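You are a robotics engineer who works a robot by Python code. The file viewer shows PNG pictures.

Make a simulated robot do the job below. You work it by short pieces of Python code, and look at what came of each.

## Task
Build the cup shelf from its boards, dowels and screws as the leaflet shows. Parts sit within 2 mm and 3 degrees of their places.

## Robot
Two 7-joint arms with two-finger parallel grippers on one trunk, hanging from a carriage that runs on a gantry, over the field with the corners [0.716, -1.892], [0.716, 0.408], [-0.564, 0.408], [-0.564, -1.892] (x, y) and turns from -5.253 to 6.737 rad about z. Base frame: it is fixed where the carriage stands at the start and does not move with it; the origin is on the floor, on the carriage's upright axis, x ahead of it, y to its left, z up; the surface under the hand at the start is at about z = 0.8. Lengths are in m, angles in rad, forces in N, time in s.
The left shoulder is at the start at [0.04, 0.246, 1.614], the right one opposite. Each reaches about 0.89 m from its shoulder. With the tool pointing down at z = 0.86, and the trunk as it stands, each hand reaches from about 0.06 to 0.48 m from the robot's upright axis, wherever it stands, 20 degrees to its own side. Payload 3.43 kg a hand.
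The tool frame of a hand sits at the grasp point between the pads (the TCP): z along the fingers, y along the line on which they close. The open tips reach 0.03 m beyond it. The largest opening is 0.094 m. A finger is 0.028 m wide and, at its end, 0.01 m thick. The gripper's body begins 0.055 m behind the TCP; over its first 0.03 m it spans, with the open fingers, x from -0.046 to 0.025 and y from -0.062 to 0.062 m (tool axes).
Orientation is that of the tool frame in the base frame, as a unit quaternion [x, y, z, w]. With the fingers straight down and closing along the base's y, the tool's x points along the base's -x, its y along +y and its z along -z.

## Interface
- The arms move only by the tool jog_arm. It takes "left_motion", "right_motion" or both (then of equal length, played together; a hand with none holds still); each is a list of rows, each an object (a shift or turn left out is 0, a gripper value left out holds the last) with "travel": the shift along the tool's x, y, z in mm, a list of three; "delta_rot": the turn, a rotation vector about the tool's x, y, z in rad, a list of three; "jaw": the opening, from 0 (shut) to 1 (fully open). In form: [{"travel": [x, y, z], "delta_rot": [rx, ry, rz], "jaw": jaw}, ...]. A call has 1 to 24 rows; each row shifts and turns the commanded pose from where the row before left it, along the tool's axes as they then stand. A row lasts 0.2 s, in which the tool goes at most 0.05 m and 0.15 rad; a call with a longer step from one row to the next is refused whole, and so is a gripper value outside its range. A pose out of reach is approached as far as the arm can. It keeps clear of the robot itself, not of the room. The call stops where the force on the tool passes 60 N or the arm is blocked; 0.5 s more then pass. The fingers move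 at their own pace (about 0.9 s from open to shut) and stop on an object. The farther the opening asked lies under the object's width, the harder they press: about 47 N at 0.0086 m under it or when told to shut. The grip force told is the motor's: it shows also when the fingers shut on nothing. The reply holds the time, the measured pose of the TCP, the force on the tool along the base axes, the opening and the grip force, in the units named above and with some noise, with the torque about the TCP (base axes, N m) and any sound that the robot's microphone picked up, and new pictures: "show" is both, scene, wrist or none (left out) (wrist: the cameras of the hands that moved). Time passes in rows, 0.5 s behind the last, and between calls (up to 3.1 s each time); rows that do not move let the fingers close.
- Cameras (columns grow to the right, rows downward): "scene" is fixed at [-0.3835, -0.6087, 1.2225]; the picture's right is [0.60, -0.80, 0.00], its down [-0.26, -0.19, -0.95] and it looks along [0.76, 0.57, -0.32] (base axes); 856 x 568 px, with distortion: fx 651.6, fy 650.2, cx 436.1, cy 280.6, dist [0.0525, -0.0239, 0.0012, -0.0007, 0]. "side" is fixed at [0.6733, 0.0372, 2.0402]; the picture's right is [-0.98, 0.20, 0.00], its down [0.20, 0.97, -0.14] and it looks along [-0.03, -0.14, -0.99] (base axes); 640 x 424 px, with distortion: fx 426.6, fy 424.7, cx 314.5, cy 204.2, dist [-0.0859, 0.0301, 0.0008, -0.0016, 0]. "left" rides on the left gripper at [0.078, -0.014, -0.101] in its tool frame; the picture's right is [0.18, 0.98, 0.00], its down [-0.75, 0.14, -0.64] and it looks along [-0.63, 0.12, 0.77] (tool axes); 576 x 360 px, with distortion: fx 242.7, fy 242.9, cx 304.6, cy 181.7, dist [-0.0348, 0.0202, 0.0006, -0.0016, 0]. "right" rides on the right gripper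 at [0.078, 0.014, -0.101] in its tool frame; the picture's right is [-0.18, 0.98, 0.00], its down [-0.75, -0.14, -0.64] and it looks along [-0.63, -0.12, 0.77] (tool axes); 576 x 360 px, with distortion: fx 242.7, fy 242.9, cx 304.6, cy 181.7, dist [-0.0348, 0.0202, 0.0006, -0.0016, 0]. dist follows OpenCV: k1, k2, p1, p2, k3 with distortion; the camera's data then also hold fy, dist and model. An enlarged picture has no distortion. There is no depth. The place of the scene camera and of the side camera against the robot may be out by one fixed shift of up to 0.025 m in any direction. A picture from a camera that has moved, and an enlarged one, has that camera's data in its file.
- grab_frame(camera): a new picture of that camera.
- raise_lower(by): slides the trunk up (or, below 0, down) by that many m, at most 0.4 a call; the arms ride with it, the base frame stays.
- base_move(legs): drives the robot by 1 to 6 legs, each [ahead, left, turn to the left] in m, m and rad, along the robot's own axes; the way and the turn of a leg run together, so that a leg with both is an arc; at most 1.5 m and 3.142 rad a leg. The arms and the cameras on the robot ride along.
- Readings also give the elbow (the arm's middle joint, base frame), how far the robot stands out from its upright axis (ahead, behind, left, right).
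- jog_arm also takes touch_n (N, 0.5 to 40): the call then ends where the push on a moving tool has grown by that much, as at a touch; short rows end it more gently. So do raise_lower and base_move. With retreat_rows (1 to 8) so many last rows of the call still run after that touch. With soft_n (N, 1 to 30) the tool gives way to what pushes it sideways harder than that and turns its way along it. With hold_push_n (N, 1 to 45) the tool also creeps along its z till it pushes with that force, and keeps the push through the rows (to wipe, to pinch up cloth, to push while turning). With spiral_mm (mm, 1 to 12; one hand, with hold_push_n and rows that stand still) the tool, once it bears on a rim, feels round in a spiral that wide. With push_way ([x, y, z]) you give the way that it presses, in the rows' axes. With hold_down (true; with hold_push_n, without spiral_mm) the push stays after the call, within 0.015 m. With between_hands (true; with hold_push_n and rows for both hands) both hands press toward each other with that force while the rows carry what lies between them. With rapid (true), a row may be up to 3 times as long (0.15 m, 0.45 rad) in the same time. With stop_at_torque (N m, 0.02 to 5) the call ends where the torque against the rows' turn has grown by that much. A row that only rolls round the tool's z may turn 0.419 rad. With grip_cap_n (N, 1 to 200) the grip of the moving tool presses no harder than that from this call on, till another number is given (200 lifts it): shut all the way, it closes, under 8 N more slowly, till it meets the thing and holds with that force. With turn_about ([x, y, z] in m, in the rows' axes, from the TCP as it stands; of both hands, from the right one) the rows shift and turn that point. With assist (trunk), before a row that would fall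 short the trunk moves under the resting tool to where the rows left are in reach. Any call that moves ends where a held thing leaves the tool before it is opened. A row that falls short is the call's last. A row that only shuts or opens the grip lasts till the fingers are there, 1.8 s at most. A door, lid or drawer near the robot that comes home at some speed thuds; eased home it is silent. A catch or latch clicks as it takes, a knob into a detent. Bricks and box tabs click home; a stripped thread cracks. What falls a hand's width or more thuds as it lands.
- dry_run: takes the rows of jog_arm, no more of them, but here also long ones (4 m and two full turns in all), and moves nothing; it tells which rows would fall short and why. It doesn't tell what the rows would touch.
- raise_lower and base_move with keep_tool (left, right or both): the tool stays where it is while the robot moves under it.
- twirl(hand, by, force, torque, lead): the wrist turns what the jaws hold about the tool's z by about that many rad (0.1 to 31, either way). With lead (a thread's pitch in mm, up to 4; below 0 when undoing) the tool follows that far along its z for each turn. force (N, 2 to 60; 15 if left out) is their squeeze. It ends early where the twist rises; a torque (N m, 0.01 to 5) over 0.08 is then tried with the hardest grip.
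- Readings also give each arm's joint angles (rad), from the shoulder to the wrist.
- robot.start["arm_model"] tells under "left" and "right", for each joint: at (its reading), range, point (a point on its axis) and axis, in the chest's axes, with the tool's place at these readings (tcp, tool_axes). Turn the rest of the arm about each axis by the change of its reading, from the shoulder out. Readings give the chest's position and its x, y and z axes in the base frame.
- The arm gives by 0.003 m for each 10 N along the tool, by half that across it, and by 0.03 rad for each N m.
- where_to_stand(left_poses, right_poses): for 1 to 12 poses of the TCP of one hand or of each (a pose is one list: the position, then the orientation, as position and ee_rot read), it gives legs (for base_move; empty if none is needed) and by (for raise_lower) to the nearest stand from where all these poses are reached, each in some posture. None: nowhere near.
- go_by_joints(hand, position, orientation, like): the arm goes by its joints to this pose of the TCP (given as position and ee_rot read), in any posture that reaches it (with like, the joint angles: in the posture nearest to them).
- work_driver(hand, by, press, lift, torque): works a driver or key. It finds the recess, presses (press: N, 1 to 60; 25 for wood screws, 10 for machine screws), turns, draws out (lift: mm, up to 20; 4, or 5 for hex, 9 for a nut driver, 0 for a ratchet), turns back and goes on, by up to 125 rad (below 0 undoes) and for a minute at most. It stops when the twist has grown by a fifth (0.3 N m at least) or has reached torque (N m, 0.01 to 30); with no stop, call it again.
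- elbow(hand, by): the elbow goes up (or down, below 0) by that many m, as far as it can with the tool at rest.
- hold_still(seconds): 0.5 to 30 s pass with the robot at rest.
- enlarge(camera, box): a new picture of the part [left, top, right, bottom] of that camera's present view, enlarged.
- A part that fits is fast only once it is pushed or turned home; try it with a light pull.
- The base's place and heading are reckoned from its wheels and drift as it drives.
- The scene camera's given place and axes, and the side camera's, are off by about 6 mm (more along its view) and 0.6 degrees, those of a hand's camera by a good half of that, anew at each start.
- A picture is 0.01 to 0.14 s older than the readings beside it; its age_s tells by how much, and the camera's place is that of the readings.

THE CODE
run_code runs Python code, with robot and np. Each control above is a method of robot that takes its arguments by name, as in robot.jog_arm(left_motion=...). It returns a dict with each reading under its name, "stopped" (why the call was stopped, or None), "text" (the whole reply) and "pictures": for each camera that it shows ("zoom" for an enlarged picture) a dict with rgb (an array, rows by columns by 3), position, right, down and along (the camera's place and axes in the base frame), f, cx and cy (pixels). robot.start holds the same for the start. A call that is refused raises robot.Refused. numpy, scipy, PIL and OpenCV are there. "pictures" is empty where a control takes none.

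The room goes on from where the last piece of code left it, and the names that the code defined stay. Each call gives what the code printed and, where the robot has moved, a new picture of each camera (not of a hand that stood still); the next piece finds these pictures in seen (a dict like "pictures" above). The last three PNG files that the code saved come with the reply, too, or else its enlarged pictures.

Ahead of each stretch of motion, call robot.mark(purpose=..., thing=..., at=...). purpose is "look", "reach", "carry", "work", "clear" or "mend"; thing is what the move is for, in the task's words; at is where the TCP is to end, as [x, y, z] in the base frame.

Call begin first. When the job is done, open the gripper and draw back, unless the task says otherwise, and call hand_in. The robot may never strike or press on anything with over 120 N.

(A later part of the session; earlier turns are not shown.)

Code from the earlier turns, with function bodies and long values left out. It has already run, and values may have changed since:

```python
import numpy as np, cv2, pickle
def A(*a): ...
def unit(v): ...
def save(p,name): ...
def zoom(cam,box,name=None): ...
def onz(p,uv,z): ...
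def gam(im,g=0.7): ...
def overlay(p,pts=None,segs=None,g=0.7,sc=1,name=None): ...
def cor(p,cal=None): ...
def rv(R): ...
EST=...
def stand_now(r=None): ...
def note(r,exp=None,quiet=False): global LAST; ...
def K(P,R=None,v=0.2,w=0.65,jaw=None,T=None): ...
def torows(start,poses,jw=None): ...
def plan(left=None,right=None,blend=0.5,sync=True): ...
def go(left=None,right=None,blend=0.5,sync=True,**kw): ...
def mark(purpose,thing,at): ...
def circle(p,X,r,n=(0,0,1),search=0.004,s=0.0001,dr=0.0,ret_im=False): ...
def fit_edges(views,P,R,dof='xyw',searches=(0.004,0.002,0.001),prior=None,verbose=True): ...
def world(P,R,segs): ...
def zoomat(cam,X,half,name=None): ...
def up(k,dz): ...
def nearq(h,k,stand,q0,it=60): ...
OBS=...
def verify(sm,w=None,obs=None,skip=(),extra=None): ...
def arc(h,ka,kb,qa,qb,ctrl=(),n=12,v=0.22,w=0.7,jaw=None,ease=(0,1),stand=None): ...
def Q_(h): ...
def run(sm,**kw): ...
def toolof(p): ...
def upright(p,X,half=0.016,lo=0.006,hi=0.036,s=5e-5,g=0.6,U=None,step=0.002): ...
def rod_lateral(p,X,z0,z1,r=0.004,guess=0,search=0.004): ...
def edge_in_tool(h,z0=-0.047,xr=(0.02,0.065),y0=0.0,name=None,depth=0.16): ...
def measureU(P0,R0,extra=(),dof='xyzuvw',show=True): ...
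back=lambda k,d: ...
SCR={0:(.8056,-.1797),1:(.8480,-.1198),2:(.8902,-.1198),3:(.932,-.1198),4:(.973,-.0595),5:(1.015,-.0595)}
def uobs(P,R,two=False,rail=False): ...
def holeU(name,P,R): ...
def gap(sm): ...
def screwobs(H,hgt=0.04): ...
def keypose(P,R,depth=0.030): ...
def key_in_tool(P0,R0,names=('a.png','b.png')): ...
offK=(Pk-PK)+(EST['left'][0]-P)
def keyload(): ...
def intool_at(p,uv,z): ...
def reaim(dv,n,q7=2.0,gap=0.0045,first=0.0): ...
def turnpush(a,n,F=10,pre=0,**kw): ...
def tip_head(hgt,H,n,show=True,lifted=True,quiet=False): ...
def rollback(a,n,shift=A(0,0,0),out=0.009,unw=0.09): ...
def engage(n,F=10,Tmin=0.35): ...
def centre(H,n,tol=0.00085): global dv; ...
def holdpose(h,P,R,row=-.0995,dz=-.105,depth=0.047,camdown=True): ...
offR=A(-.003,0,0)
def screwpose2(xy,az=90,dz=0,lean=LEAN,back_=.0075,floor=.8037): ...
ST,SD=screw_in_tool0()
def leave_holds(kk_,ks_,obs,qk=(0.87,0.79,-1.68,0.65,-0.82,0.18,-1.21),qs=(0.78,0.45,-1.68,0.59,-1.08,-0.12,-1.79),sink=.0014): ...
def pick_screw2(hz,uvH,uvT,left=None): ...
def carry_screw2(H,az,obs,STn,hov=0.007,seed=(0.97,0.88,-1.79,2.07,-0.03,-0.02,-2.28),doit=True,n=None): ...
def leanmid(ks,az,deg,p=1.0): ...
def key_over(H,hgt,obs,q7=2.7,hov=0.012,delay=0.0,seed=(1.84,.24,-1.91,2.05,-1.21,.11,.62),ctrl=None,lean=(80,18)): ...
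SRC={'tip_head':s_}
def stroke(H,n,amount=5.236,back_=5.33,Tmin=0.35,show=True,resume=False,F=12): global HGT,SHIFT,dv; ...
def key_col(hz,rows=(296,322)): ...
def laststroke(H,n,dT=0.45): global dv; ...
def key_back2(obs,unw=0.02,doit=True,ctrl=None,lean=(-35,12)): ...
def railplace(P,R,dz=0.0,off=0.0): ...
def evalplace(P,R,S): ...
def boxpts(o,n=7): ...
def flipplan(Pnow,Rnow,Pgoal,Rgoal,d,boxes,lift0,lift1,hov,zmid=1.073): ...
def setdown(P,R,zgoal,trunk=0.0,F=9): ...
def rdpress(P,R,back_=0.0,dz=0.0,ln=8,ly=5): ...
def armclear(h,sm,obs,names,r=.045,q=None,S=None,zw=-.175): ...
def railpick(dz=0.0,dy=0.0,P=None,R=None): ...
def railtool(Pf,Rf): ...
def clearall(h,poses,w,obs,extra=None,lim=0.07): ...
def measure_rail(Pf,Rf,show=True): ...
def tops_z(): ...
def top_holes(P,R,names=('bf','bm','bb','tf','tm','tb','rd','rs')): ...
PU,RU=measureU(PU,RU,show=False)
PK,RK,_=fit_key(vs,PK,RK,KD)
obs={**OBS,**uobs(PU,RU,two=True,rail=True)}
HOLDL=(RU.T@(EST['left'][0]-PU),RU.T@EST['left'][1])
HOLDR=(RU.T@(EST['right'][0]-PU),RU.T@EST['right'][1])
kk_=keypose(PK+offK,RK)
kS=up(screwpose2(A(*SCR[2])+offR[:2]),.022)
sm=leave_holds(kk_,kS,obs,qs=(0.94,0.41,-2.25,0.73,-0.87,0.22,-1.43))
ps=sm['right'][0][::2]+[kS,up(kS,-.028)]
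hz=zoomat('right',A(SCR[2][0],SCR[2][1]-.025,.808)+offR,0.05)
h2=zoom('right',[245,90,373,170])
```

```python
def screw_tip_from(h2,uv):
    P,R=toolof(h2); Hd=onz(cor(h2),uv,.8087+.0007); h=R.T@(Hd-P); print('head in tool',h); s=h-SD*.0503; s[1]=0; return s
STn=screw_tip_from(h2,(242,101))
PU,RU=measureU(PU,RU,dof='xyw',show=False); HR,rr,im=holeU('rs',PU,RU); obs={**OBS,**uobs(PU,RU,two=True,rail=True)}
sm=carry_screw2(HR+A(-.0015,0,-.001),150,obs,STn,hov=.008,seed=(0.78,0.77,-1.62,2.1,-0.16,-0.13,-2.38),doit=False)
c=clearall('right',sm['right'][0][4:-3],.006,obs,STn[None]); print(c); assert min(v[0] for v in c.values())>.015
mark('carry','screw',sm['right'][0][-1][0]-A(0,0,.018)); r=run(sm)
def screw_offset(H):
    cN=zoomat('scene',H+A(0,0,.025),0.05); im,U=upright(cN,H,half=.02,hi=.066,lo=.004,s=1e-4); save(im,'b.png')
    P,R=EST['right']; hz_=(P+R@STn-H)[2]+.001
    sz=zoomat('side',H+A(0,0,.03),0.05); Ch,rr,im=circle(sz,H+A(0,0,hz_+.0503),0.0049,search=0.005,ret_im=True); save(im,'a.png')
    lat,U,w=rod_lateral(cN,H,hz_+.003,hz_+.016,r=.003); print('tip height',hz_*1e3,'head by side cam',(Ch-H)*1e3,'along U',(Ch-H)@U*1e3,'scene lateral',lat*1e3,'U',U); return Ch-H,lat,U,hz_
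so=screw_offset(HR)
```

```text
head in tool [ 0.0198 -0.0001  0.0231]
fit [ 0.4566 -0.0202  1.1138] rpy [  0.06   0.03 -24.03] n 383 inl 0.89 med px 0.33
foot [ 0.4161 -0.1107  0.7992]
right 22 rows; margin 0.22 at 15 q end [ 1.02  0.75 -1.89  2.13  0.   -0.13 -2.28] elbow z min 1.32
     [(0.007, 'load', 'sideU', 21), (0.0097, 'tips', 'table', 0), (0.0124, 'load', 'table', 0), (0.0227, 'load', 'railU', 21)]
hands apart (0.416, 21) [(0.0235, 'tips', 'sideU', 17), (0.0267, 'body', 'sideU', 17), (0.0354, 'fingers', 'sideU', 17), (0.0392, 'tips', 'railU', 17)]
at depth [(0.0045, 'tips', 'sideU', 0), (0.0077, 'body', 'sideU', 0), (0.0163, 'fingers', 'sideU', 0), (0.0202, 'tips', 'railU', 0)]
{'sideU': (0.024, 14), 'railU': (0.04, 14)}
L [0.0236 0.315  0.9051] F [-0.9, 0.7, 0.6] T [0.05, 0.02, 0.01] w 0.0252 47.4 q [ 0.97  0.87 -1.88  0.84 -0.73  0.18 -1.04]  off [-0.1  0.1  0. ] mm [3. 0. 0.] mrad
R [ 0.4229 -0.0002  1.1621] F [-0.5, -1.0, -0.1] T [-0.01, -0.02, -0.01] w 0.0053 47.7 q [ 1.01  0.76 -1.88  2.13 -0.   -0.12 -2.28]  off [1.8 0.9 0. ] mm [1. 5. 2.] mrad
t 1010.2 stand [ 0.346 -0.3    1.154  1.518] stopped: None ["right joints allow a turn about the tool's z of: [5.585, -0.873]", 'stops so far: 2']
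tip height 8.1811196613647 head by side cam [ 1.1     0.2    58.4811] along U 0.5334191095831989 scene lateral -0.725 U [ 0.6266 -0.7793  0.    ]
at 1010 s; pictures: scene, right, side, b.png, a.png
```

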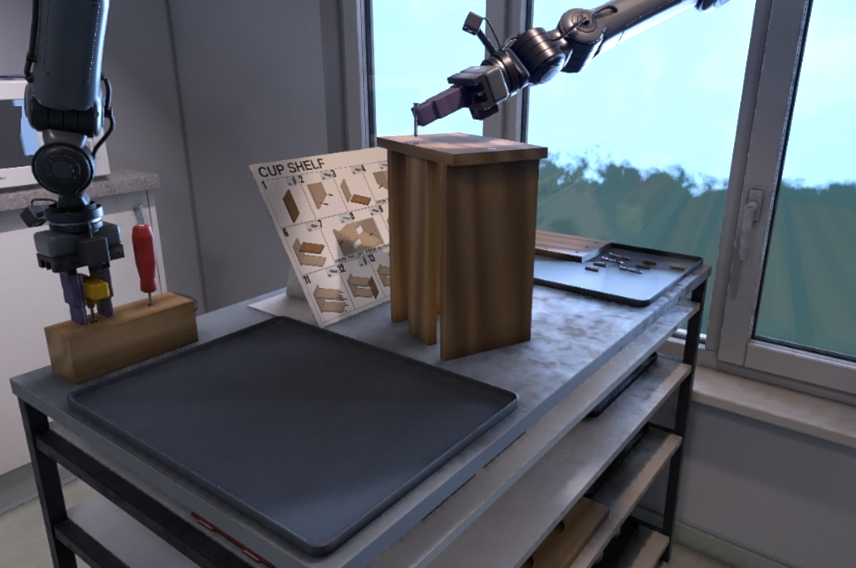

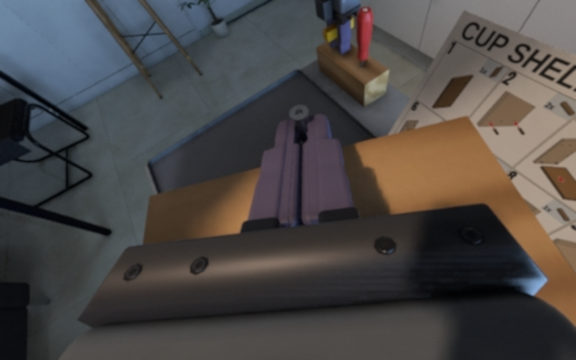

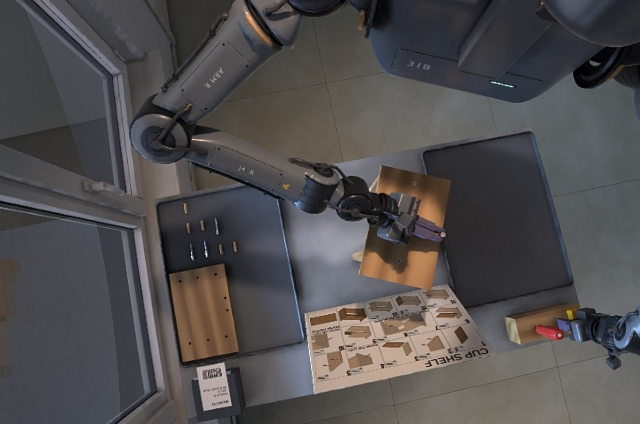

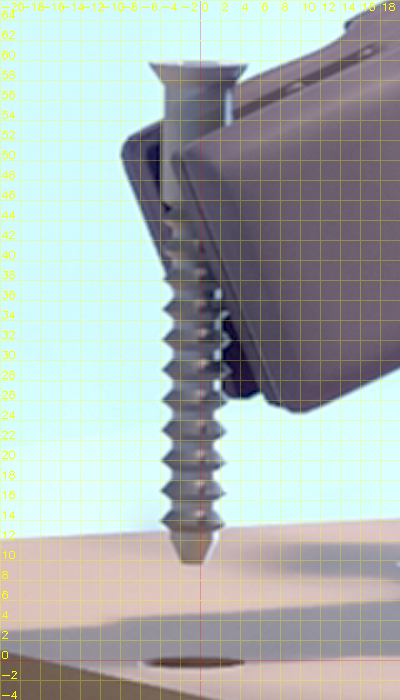

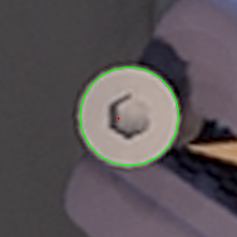

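```python
def screw_down(H,d,h0,depth=.011):
    P,R=EST['right']; Pa=P+A(d[0],d[1],0); mark('work','screw',Pa-A(0,0,h0+depth))
    r=go(right=[K(Pa-A(0,0,h0-.003),R,v=0.02),K(Pa-A(0,0,h0+depth),R,v=0.012)],blend=0.2,touch_n=4,check=False); print((EST['right'][0]-P)*1e3)
    cN=zoomat('scene',H+A(0,0,.025),0.05); im,U=upright(cN,H,half=.02,hi=.05,lo=.004,s=1e-4); save(im,'b.png')
screw_down(HR,(-.0005,-.0005),.0098)
KT=A(-.0014,.0001,.101)
kH=(PU+RU@A(.033,.0783,-.115),RU@holdpose('right',np.zeros(3),np.eye(3))[1])
def screw_to_hold(kH,qH=(0.45,0.49,-1.3,1.13,-0.41,0.89,0.26),out=.11):
    k0=EST['right']; k1=up(back(k0,.055),.01); kb=back(kH,.09); qb,e,m=nearq('right',kb,stand_now(),qH); u=unit(-kH[1][:,2])
    return [K(None,None,T=0.6,jaw=0.3),K(k1,v=0.1)]+arc('right',k1,kb,Q_('right'),qb,ctrl=[k1[0]+u*out+A(0,0,.03),kb[0]+u*.055+A(0,0,.08)],w=0.74,jaw=0.42)+[K(back(kH,.02),v=0.12),K(kH,v=0.05)]
sm=plan(left=key_over(HR,.031,obs,lean=(-35,12),delay=1.2,seed=(1.87,0.39,-1.92,2.32,-1.22,0.05,0.74)),right=screw_to_hold(kH,out=.2),sync=False)
verify(sm,w={'left':.026,'right':.04},obs=obs,extra={'left':keyload()}); ob3={**obs,**screwobs(HR,.031)}
print(clearall('left',sm['left'][0][11:],.026,ob3,keyload()),clearall('right',sm['right'][0][6:-6],.04,ob3),gap(sm))
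ps=sm['left'][0][6:]; print(robot.dry_run(left_motion=torows(EST['left'],ps[::2]+[ps[-1]]))['text'][:300])
```

```text
L [0.0235 0.315  0.9051] F [0.3, 0.5, -0.5] T [0.01, 0.01, 0.0] w 0.0252 46.7 q [ 0.97  0.87 -1.87  0.84 -0.73  0.18 -1.04]  off [-0.2 -0.   0. ] mm [-1. -3. -0.] mrad
R [0.421  0.0012 1.1435] F [-2.9, 0.3, 2.7] T [0.03, 0.11, 0.06] w 0.0053 46.7 q [ 0.97  0.74 -1.89  2.08  0.02 -0.09 -2.32]  off [-1.4  1.9  2.2] mm [ 0.  5. -1.] mrad
t 1012.3 stand [ 0.346 -0.3    1.154  1.518] stopped: None ["right joints allow a turn about the tool's z of: [5.585, -0.698]", 'stops so far: 2']
[ -1.9   1.4 -18.6]
left 35 rows; margin 0.07 at 25 q end [ 1.91  0.39 -1.88  2.33 -1.23  0.11  2.69] elbow z min 1.37
     [(-0.0352, 'load', 'block', 0), (0.005, 'tips', 'block', 0), (0.0051, 'load', 'table', 0), (0.0135, 'body', 'red', 0)]
right 35 rows; margin 0.3 at 8 q end [ 0.51  0.53 -1.4   1.14 -0.25  0.95  0.39] elbow z min 1.25
     [(0.0051, 'tips', 'sideU', 0), (0.0075, 'body', 'sideU', 0), (0.008, 'body', 'shelfV', 34), (0.0113, 'tips', 'shelfV', 28)]
{'block': (0.053, 0), 'red': (0.032, 2), 'sideU': (0.044, 19), 'railU': (0.059, 19), 'screw': (0.012, 19)} {'sideU': (0.025, 4), 'shelfV': (0.011, 22), 'railU': (0.063, 0), 'screw': (0.045, 0)} (0.226, 34)
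every row is in reach
at 1012 s; pictures: scene, right, side, b.png
```

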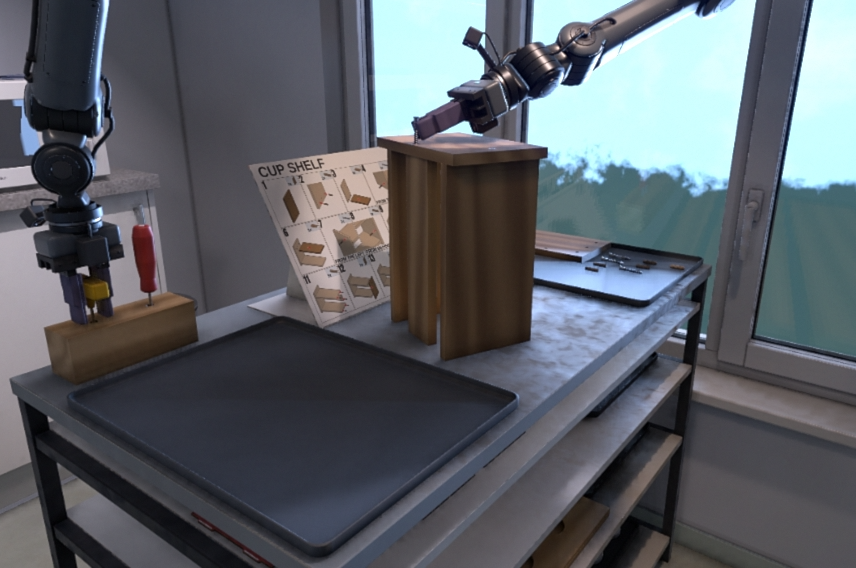

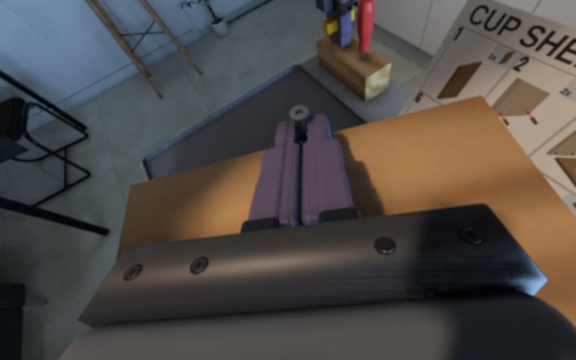

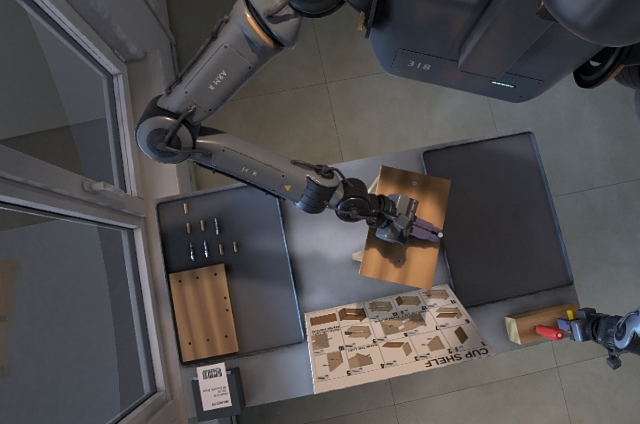

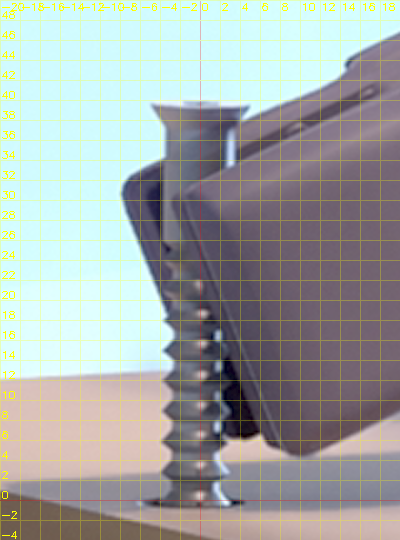

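```python
mark('carry','hex key',sm['left'][0][-1][0]); r=run(sm)
eR=edge_in_tool('right',name='c.png')[0]
hz=zoom('left',[255,62,351,122]); save(gam(hz['rgb']),'a.png'); print(key_col(hz))
cN=zoomat('scene',HR+A(0,0,.03),0.05); im,U=upright(cN,HR,half=.02,hi=.07,lo=.004,s=1e-4); save(im,'b.png'); P,R=toolof(hz); print('tip by model',(P+R@KT-HR)*1e3)
```

```text
L [0.3954 0.0123 1.2578] F [-0.2, 0.7, -0.1] T [0.0, 0.0, 0.0] w 0.0252 47.5 q [ 1.88  0.41 -1.85  2.34 -1.26  0.1   2.69]  off [-1.5 -1.  -0. ] mm [-6. -3. -2.] mrad
R [0.5217 0.036  0.9984] F [0.1, -0.5, 0.1] T [0.0, -0.02, 0.01] w 0.0395 0.0 q [ 0.51  0.54 -1.39  1.16 -0.26  0.93  0.38]  off [ 3.1 -2.1 -0.4] mm [ 3. -8. -5.] mrad
t 1020.9 stand [ 0.346 -0.302  1.154  1.518] stopped: None ["left joints allow a turn about the tool's z of: [5.76, -0.349]", "right joints allow a turn about the tool's z of: [3.491, -4.538]", 'stops so far: 2']
right edge in tool mm [  0.       1.5719 -47.2674]
(np.float64(0.203645557806207), 316.5, 29)
tip by model [ 2.2218 -1.5658 41.8719]
at 1021 s; pictures: scene, right, left, side, c.png, a.png, b.png
```

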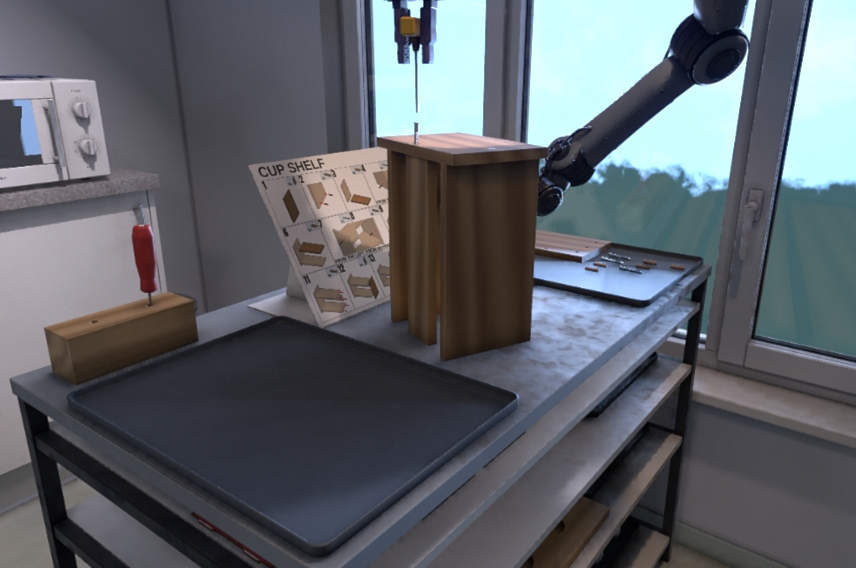

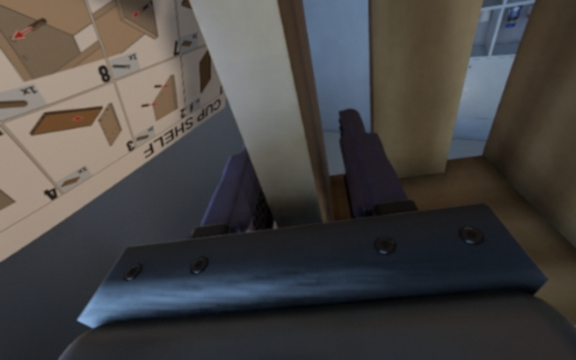

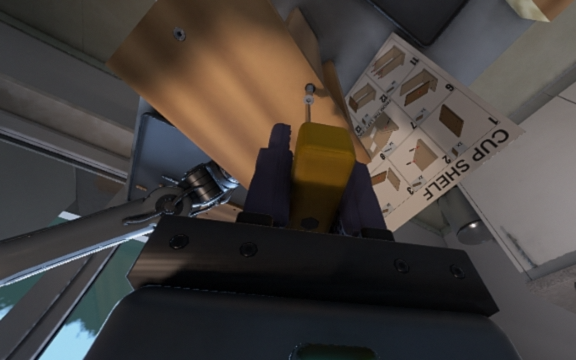

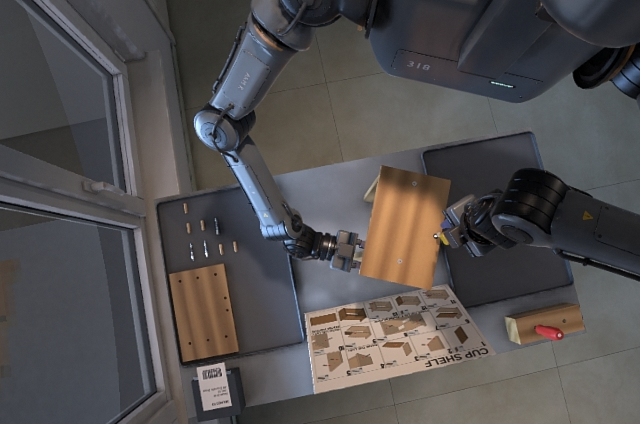

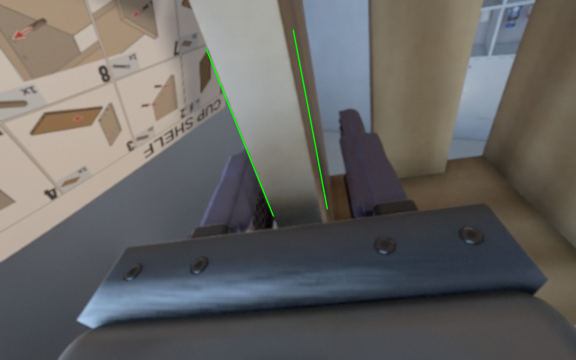

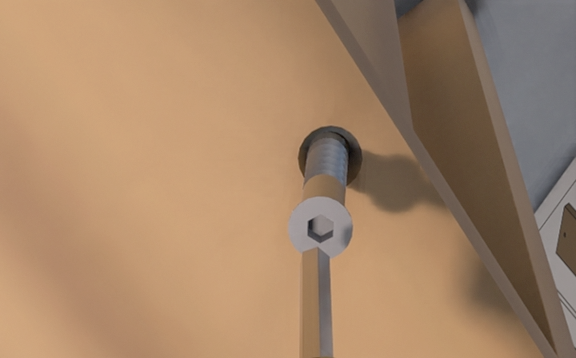

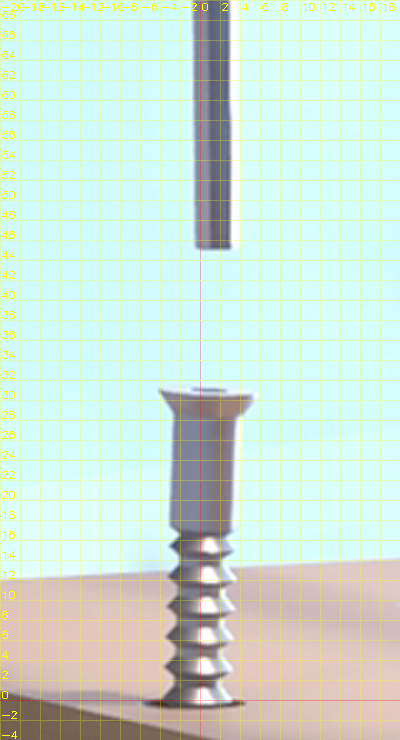

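```python
mark('reach','upper shelf',EST['right'][0]); r=note(robot.jog_arm(right_motion=[{'travel':[0,.8,0],'jaw':0.0},{}, {}]))
KT=intool_at(hz,(316,260),.0995); DZK=.0016; print(KT)
nrm=A(0,0,1.); HGT=.0308; SHIFT=np.zeros(3)
dv=tip_head(HGT,HR,nrm,show=False,search=.004)
mark('work','screw',EST['left'][0]+dv)
r=reaim(dv,nrm,q7=2.72,gap=0.003)
dv=tip_head(HGT,HR,nrm,show=False); centre(HR,nrm)
used,ok=engage(nrm); print(used,ok)
dv=tip_head(HGT,HR,nrm,lifted=False)
```

```text
L [0.3949 0.0118 1.2578] F [-0.3, 0.5, -1.1] T [0.03, 0.0, 0.0] w 0.0252 46.8 q [ 1.88  0.41 -1.85  2.34 -1.26  0.1   2.69] 
R [0.5213 0.0355 0.9985] F [0.7, 1.6, 0.0] T [-0.09, -0.13, 0.16] w 0.0202 46.9 q [ 0.51  0.54 -1.39  1.16 -0.26  0.93  0.39] 
t 1022.3 stand [ 0.346 -0.302  1.154  1.518] stopped: None ["right joints allow a turn about the tool's z of: [3.491, -4.538]", 'stops so far: 2']
[-0.0009  0.      0.0995]
   gap 14.6 head-tip [  0.5    1.2  -14.57] key from hole 1.2 lean [-0.2 -0.4]
   gap 2.9 head-tip [ 0.1  -0.5  -2.88] key from hole 0.1 lean [0.2 0.1]
   turned 0.36 depth 3.4 torque 0.16 [-1.1, -0.9, 9.5] 
0.36 True
   gap -2.4 head-tip [ 0.3  -0.1   2.43] key from hole -0.3 lean [0.7 0.4]
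at 1025 s; pictures: scene, right, left, side, a.png
```

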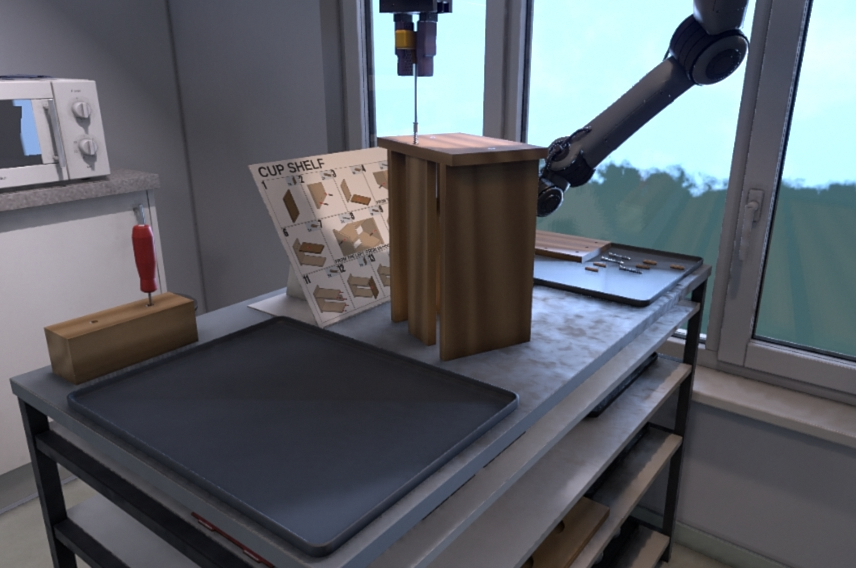

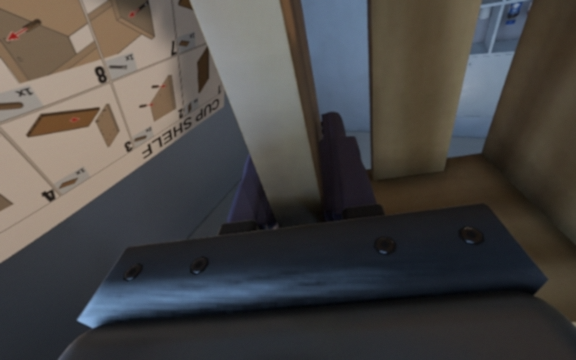

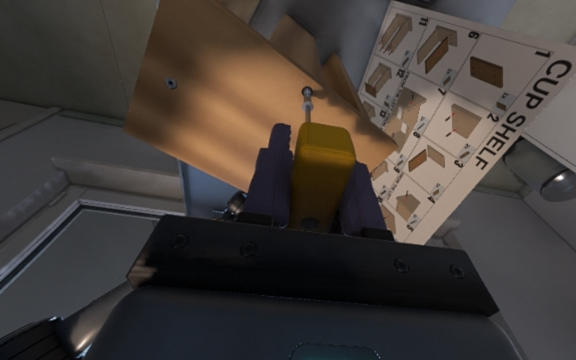

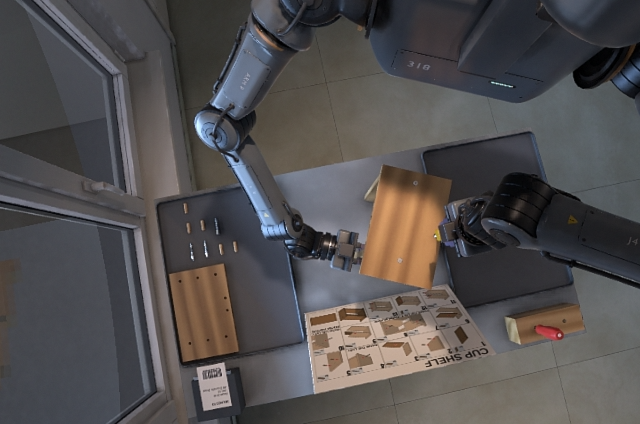

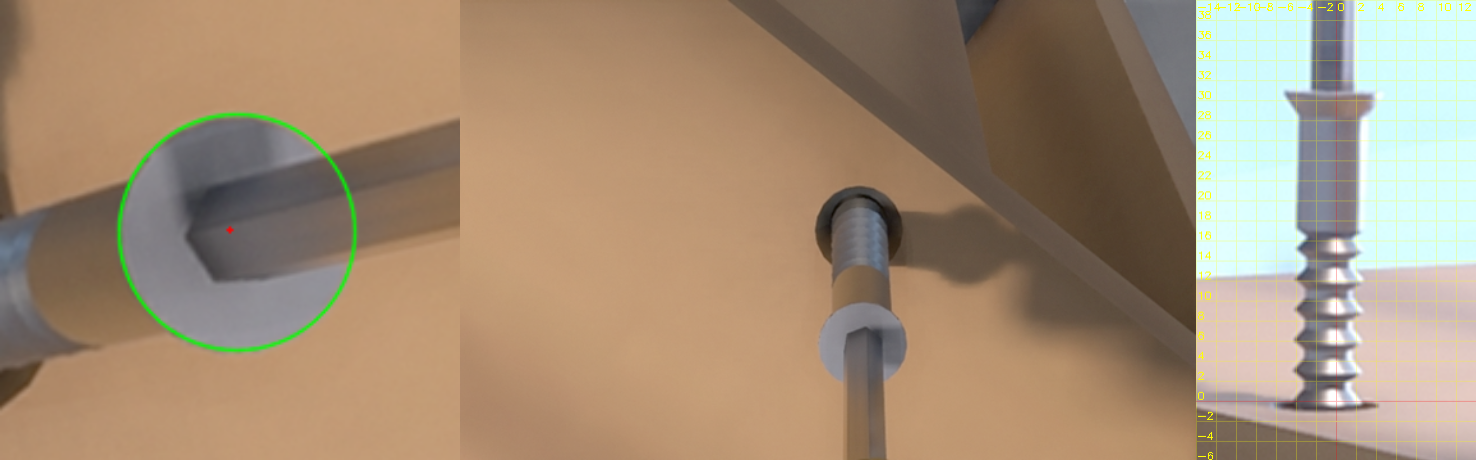

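```python
KPIX=[316.,260.]
s_=SRC['tip_head'].replace("P,R=toolof(hz)\n","P,R=toolof(hz)\n    global KT\n    if lifted:\n        sc,col,w_=key_col(hz)\n        if sc>0.03 and abs(col-.6-KPIX[0])<4: KPIX[0]+=0.5*(col-.6-KPIX[0]); KT=intool_at(hz,KPIX,KT[2])\n",1); exec(s_); SRC['tip_head2']=s_
a=Q_('left')[6]+2.45; r=turnpush(a,int(np.ceil(a/.41)),F=12,stop_at_torque=0.7); HGT=.0307-a*.003/(2*np.pi)
for i in range(4):
    if not stroke(HR,nrm,show=(i==3)): break
print(KPIX,KT)
```

```text
L [0.3971 0.0131 1.2379] F [-2.3, -1.5, 9.7] T [-0.05, 0.22, 0.24] w 0.0252 47.0 q [ 1.97  0.33 -2.01  2.32 -1.11  0.09 -2.43] 
R [0.5203 0.0349 0.9991] F [-1.6, -1.1, 1.4] T [0.0, 0.26, -0.06] w 0.0202 47.4 q [ 0.5   0.54 -1.38  1.16 -0.26  0.94  0.39] 
t 1028.2 stand [ 0.345 -0.302  1.154  1.518] stopped: None ["left joints allow a turn about the tool's z of: [0.524, -5.411]", 'stops so far: 2']
   gap 2.9 head-tip [-0.4   0.   -2.93] key from hole -0.4 lean [ 0.2 -0.1]
   turned 0.36 depth 3.7 torque 0.20 [-1.6, -0.3, 11.0] 
stroke: head 25.9 F [-1.0, -1.2, 7.8] T [-0.12, 0.06, 0.3] q [ 1.96  0.35 -2.01  2.33 -1.1   0.06 -2.44] t 1036.5 
   gap 3.3 head-tip [ 0.5  -0.5  -3.29] key from hole -0.6 lean [0.2 0.3]
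   turned 0.36 depth 2.7 torque 0.32 [-0.5, -1.5, 9.7] 
stroke: head 23.4 F [-1.6, -1.1, 11.9] T [-0.14, 0.12, 0.41] q [ 1.98  0.34 -2.04  2.33 -1.08  0.08 -2.43] t 1045.1 
   gap 3.1 head-tip [ 0.6   0.4  -3.06] key from hole 0.2 lean [0.2 0.3]
   turned 0.36 depth 2.0 torque 0.42 [-0.4, -0.4, 8.7] 
stroke: head 20.9 F [-1.9, -0.7, 10.4] T [-0.05, 0.12, 0.47] q [ 1.98  0.33 -2.04  2.33 -1.08  0.06 -2.42] t 1053.7 
   gap 3.1 head-tip [ 0.4   0.6  -3.07] key from hole -0.4 lean [0.  0.1]
   turned 0.36 depth 3.0 torque 0.50 [-0.9, -0.3, 9.6] 
stroke: head 18.4 F [-1.0, 0.2, 11.7] T [0.01, 0.07, 0.57] q [ 1.97  0.33 -2.04  2.32 -1.09  0.06 -2.42] t 1061.9 
   gap -2.3 head-tip [0.   0.4  2.29] key from hole -0.7 lean [0.4 0.2]
[317.71875, 260.0] [-0.0009  0.0003  0.0995]
at 1062 s; pictures: scene, right, left, side, a.png
```

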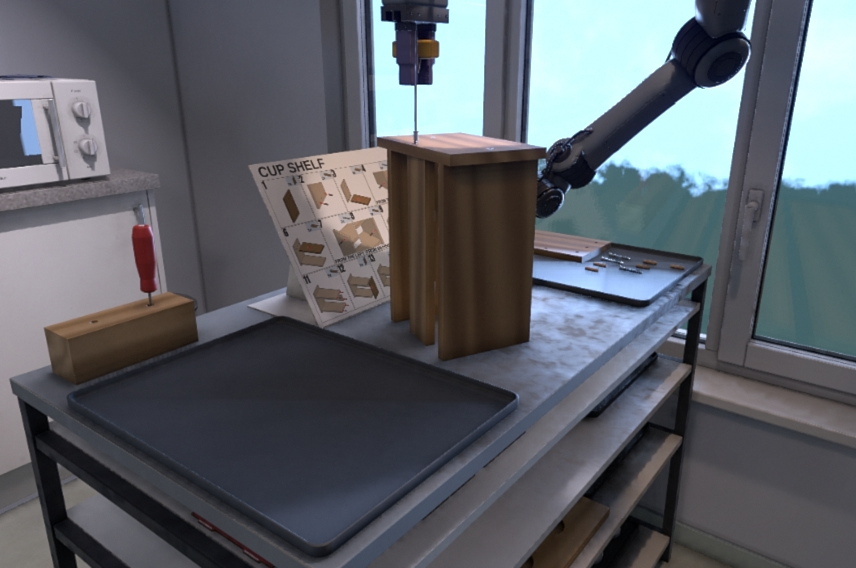

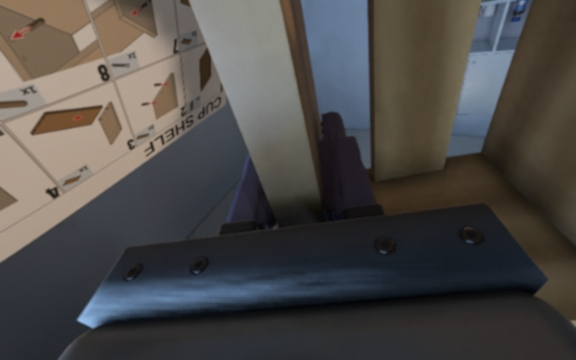

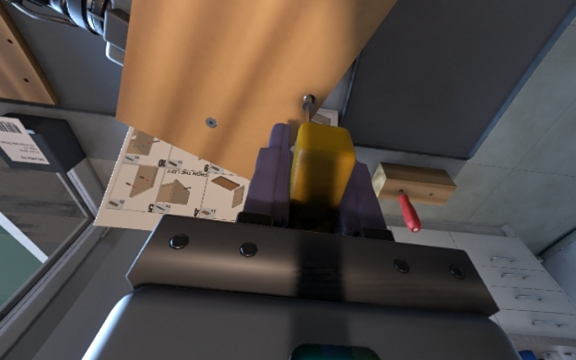

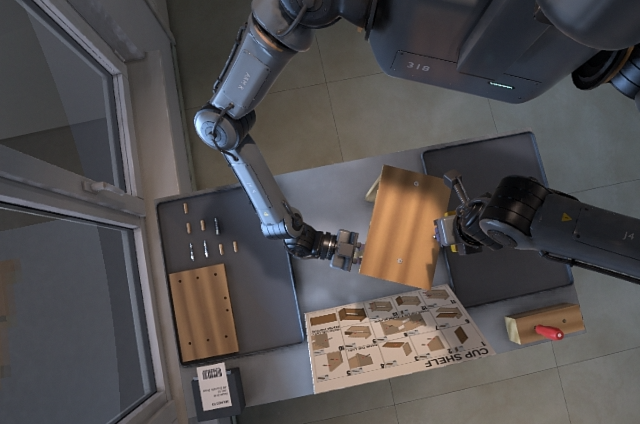

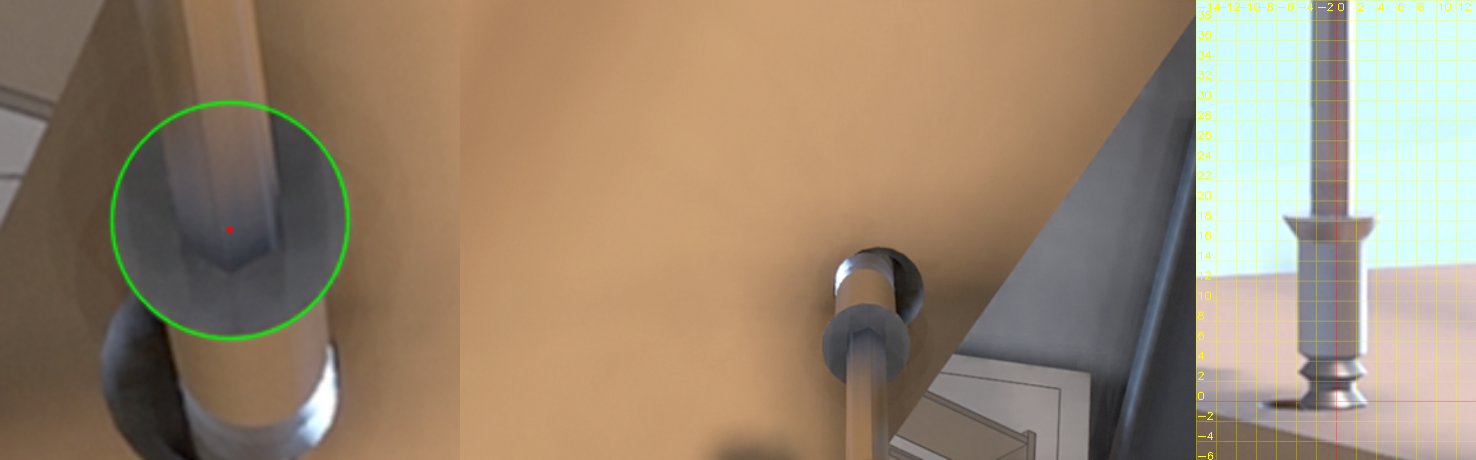

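```python
PU,RU=measureU(PU,RU,dof='xyw',show=False)
railUe=[(A(-.008,y,-.005),A(-.008,y,-.29)) for y in (-.035,.035)]+[(A(.008,-.035,-.005),A(.008,-.035,-.29)),(A(-.008,-.033,-.2985),A(-.008,.033,-.2985))]
def railU_fit(show=True):
    P0=PU+RU@A(-.068,-.010,-.016); cz=zoomat('scene',P0+A(0,0,-.15),0.24)
    Pn,Rn=fit_edges([(cz,railUe)],P0,RU,dof='xywuv',searches=(0.003,0.0015,0.0008))
    print('rail in U',np.round(RU.T@(Pn-P0)*1e3,2),'turn',np.round(np.degrees(rv(RU.T@Rn)),2))
    if show: overlay(cor(cz),segs=world(Pn,Rn,railUe),name='a.png')
    return Pn,Rn
Pn,Rn=railU_fit()
cN=zoomat('scene',HR+A(0,0,.0),0.04); save(gam(cN['rgb']),'b.png')
sz=zoomat('side',HR,0.04); save(gam(sz['rgb']),'c.png')
print('rs nominal now',PU+RU@A(-.068,.007,0)-HR)
```

```text
fit [ 0.4545 -0.0202  1.1138] rpy [  0.06   0.03 -25.14] n 371 inl 0.87 med px 0.36
foot [ 0.4122 -0.11    0.7992]
fit [ 0.3892 -0.0011  1.0978] rpy [  0.09  -0.09 -28.9 ] n 125 inl 0.98 med px 0.12
rail in U [ 0.75 -0.38  0.  ] turn [ 0.03 -0.13 -3.76]
rs nominal now [-0.0015  0.0016  0.    ]
at 1062 s; pictures: a.png, b.png, c.png
```

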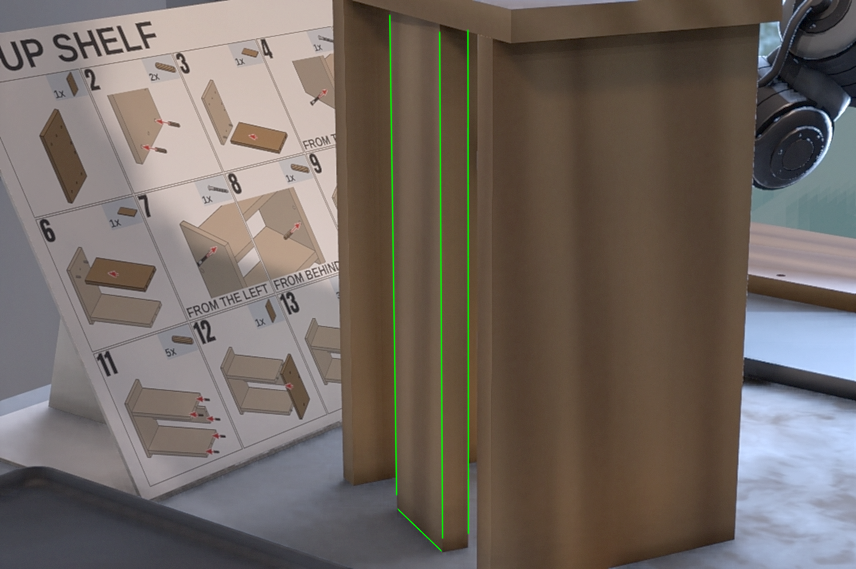

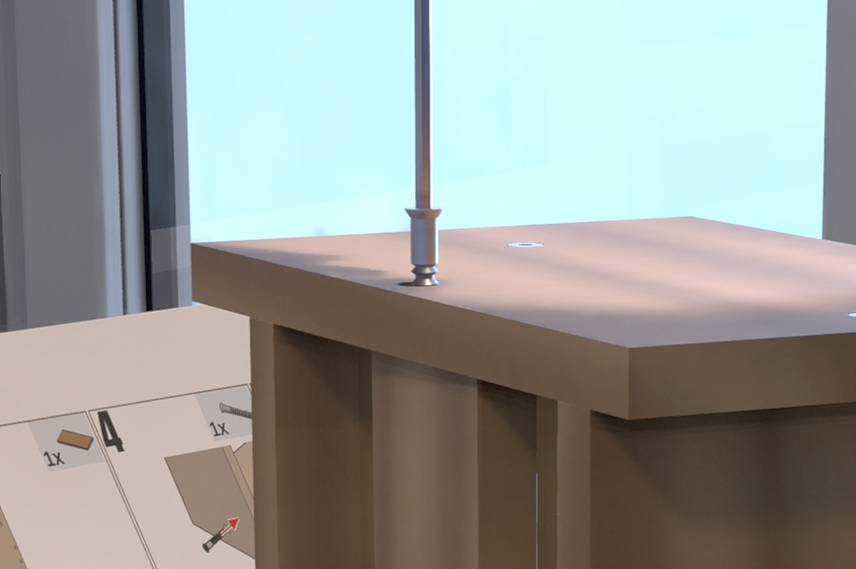

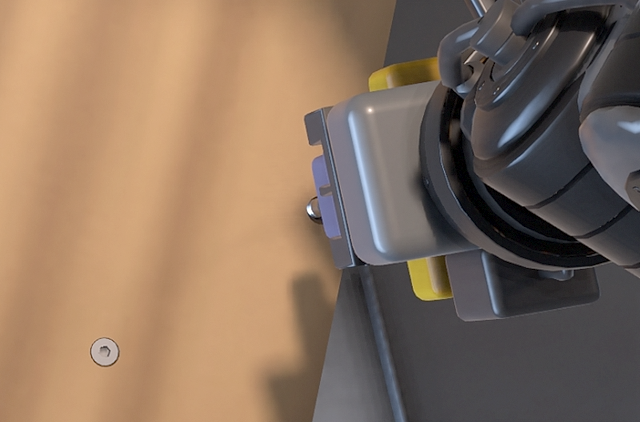

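```python
mark('work','screw',EST['left'][0]-nrm*.0025); r=rollback(5.33,nrm,SHIFT)
PU,RU=measureU(PU,RU,dof='xyw',show=False); Pn,Rn=railU_fit(False)
dv=tip_head(HGT,HR,nrm)
```

```text
fit [ 0.455  -0.0201  1.1138] rpy [  0.06   0.03 -24.88] n 373 inl 0.89 med px 0.45
foot [ 0.4132 -0.11    0.7992]
fit [ 0.3891 -0.0014  1.0978] rpy [  0.16  -0.1  -28.29] n 125 inl 0.99 med px 0.12
rail in U [ 0.29 -0.8   0.  ] turn [ 0.11 -0.14 -3.41]
   gap 3.0 head-tip [ 0.7  0.8 -3. ] key from hole -0.6 lean [-0.3  0. ]
at 1065 s; pictures: scene, left, side, a.png
```

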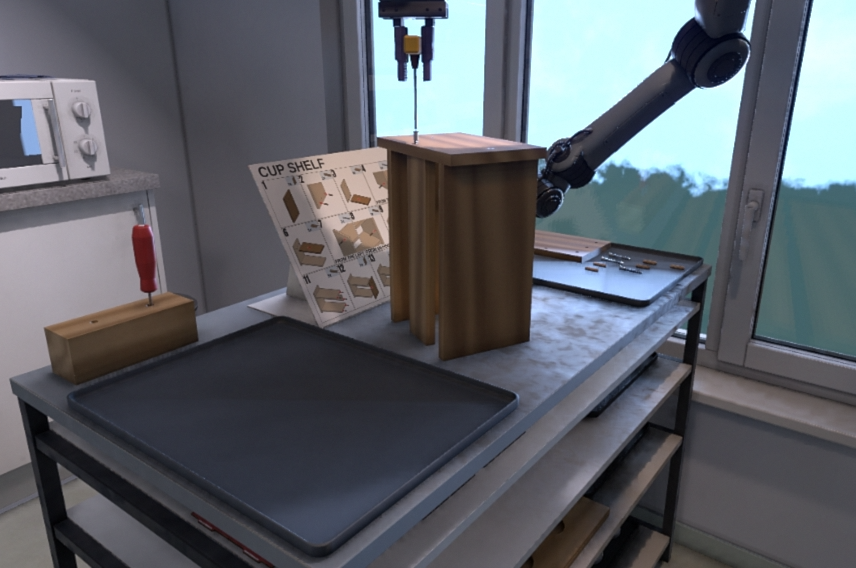

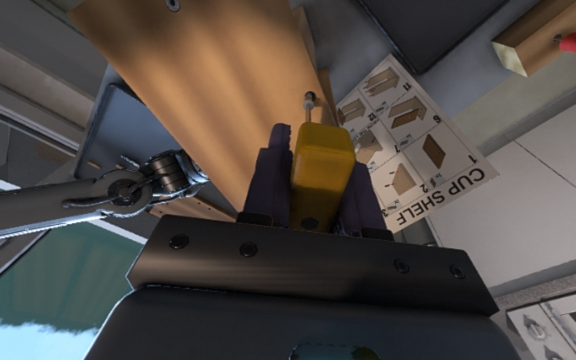

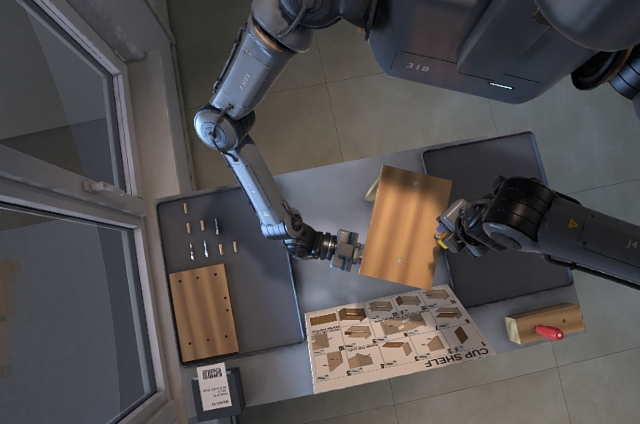

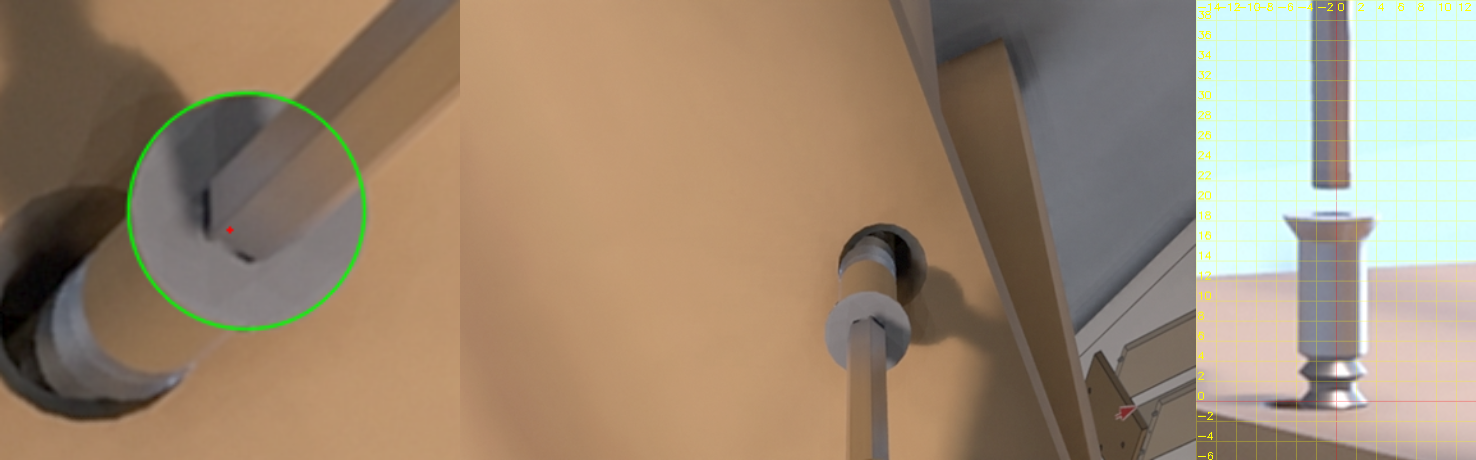

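```python
for i in range(3):
    ok=stroke(HR,nrm,show=True,resume=(i==0))
    PU,RU=measureU(PU,RU,dof='xyw',show=False); Pn,Rn=railU_fit(False)
    if not ok: break
```

```text
gap 3.0 head-tip [ 0.8  0.8 -3. ] key from hole -0.6 lean [-0.3  0. ]
   gap 2.8 head-tip [ 0.8  -0.1  -2.82] key from hole -0.9 lean [-0.4 -0.1]
   turned 0.36 depth 2.7 torque 0.55 [-0.5, -1.0, 9.1] 
stroke: head 15.9 F [-0.7, -1.3, 9.3] T [-0.07, 0.11, 0.64] q [ 1.96  0.34 -2.04  2.32 -1.08  0.06 -2.43] t 1071.3 
   gap -3.1 head-tip [0.2  0.1  3.11] key from hole -1.1 lean [-0.3  0.1]
fit [ 0.4544 -0.0201  1.1138] rpy [  0.06   0.03 -25.33] n 368 inl 0.9 med px 0.39
foot [ 0.4118 -0.1096  0.7992]
fit [ 0.3886 -0.0011  1.0978] rpy [  0.17  -0.11 -29.06] n 125 inl 0.98 med px 0.14
rail in U [ 0.46 -0.98  0.  ] turn [ 0.11 -0.15 -3.73]
   gap 3.1 head-tip [ 0.3   0.8  -3.13] key from hole -0.1 lean [-0.1  0.3]
   gap 3.1 head-tip [-0.4   0.1  -3.13] key from hole -0.2 lean [-0.   0.2]
   turned 0.36 depth 2.2 torque 0.62 [-2.2, -0.6, 10.5] 
stroke: head 13.4 F [-2.1, -1.1, 8.5] T [-0.05, 0.19, 0.75] q [ 1.96  0.33 -2.05  2.31 -1.08  0.05 -2.42] t 1080.6 
   gap -1.0 head-tip [-0.1   1.    0.96] key from hole -1.2 lean [-0.   0.3]
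fit [ 0.4544 -0.02    1.1138] rpy [  0.06   0.03 -25.5 ] n 371 inl 0.9 med px 0.38
foot [ 0.4115 -0.1094  0.7992]
fit [0.3898 0.0002 1.0978] rpy [ -0.1   -0.01 -29.26] n 125 inl 0.99 med px 0.12
rail in U [1.06 0.39 0.  ] turn [-0.16 -0.04 -3.76]
   gap 3.3 head-tip [-0.4  -0.7  -3.28] key from hole -1.3 lean [-0.  -0.1]
   turned 0.36 depth 2.6 torque 0.69 [-0.8, -1.1, 9.2] 
t 1088.3 stand [ 0.348 -0.302  1.154  1.512] stopped: stopped in row 8 (left hand): the torque grew by the amount asked; the commanded pose is now the measured one ["left joints allow a turn about the tool's z of: [2.618, -3.316]", 'stops so far: 2', 'stopped in row 8 (left hand): the torque grew by the amount asked; the commanded pose is now the measured one']
stroke: head 10.9 F [1.3, 0.4, -1.0] T [0.06, -0.07, -0.02] q [ 1.88  0.37 -1.98  2.29 -1.16  0.04 -0.34] t 1088.3 stopped in row 8 (left hand): the torque grew by the amount asked; the commanded pose is now the measured one
   gap -1.1 head-tip [-1.1  -0.3   1.13] key from hole -2.8 lean [-0.5  0.3]
fit [ 0.4537 -0.0186  1.1138] rpy [  0.06   0.03 -26.09] n 370 inl 0.88 med px 0.34
foot [ 0.4099 -0.1076  0.7992]
fit [ 0.3864 -0.0002  1.0978] rpy [  0.94  -0.58 -29.38] n 95 inl 1.0 med px 0.17
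rail in U [-0.47 -2.99  0.  ] turn [ 0.87 -0.64 -3.29]
at 1089 s; pictures: scene, right, left, side, a.png
```

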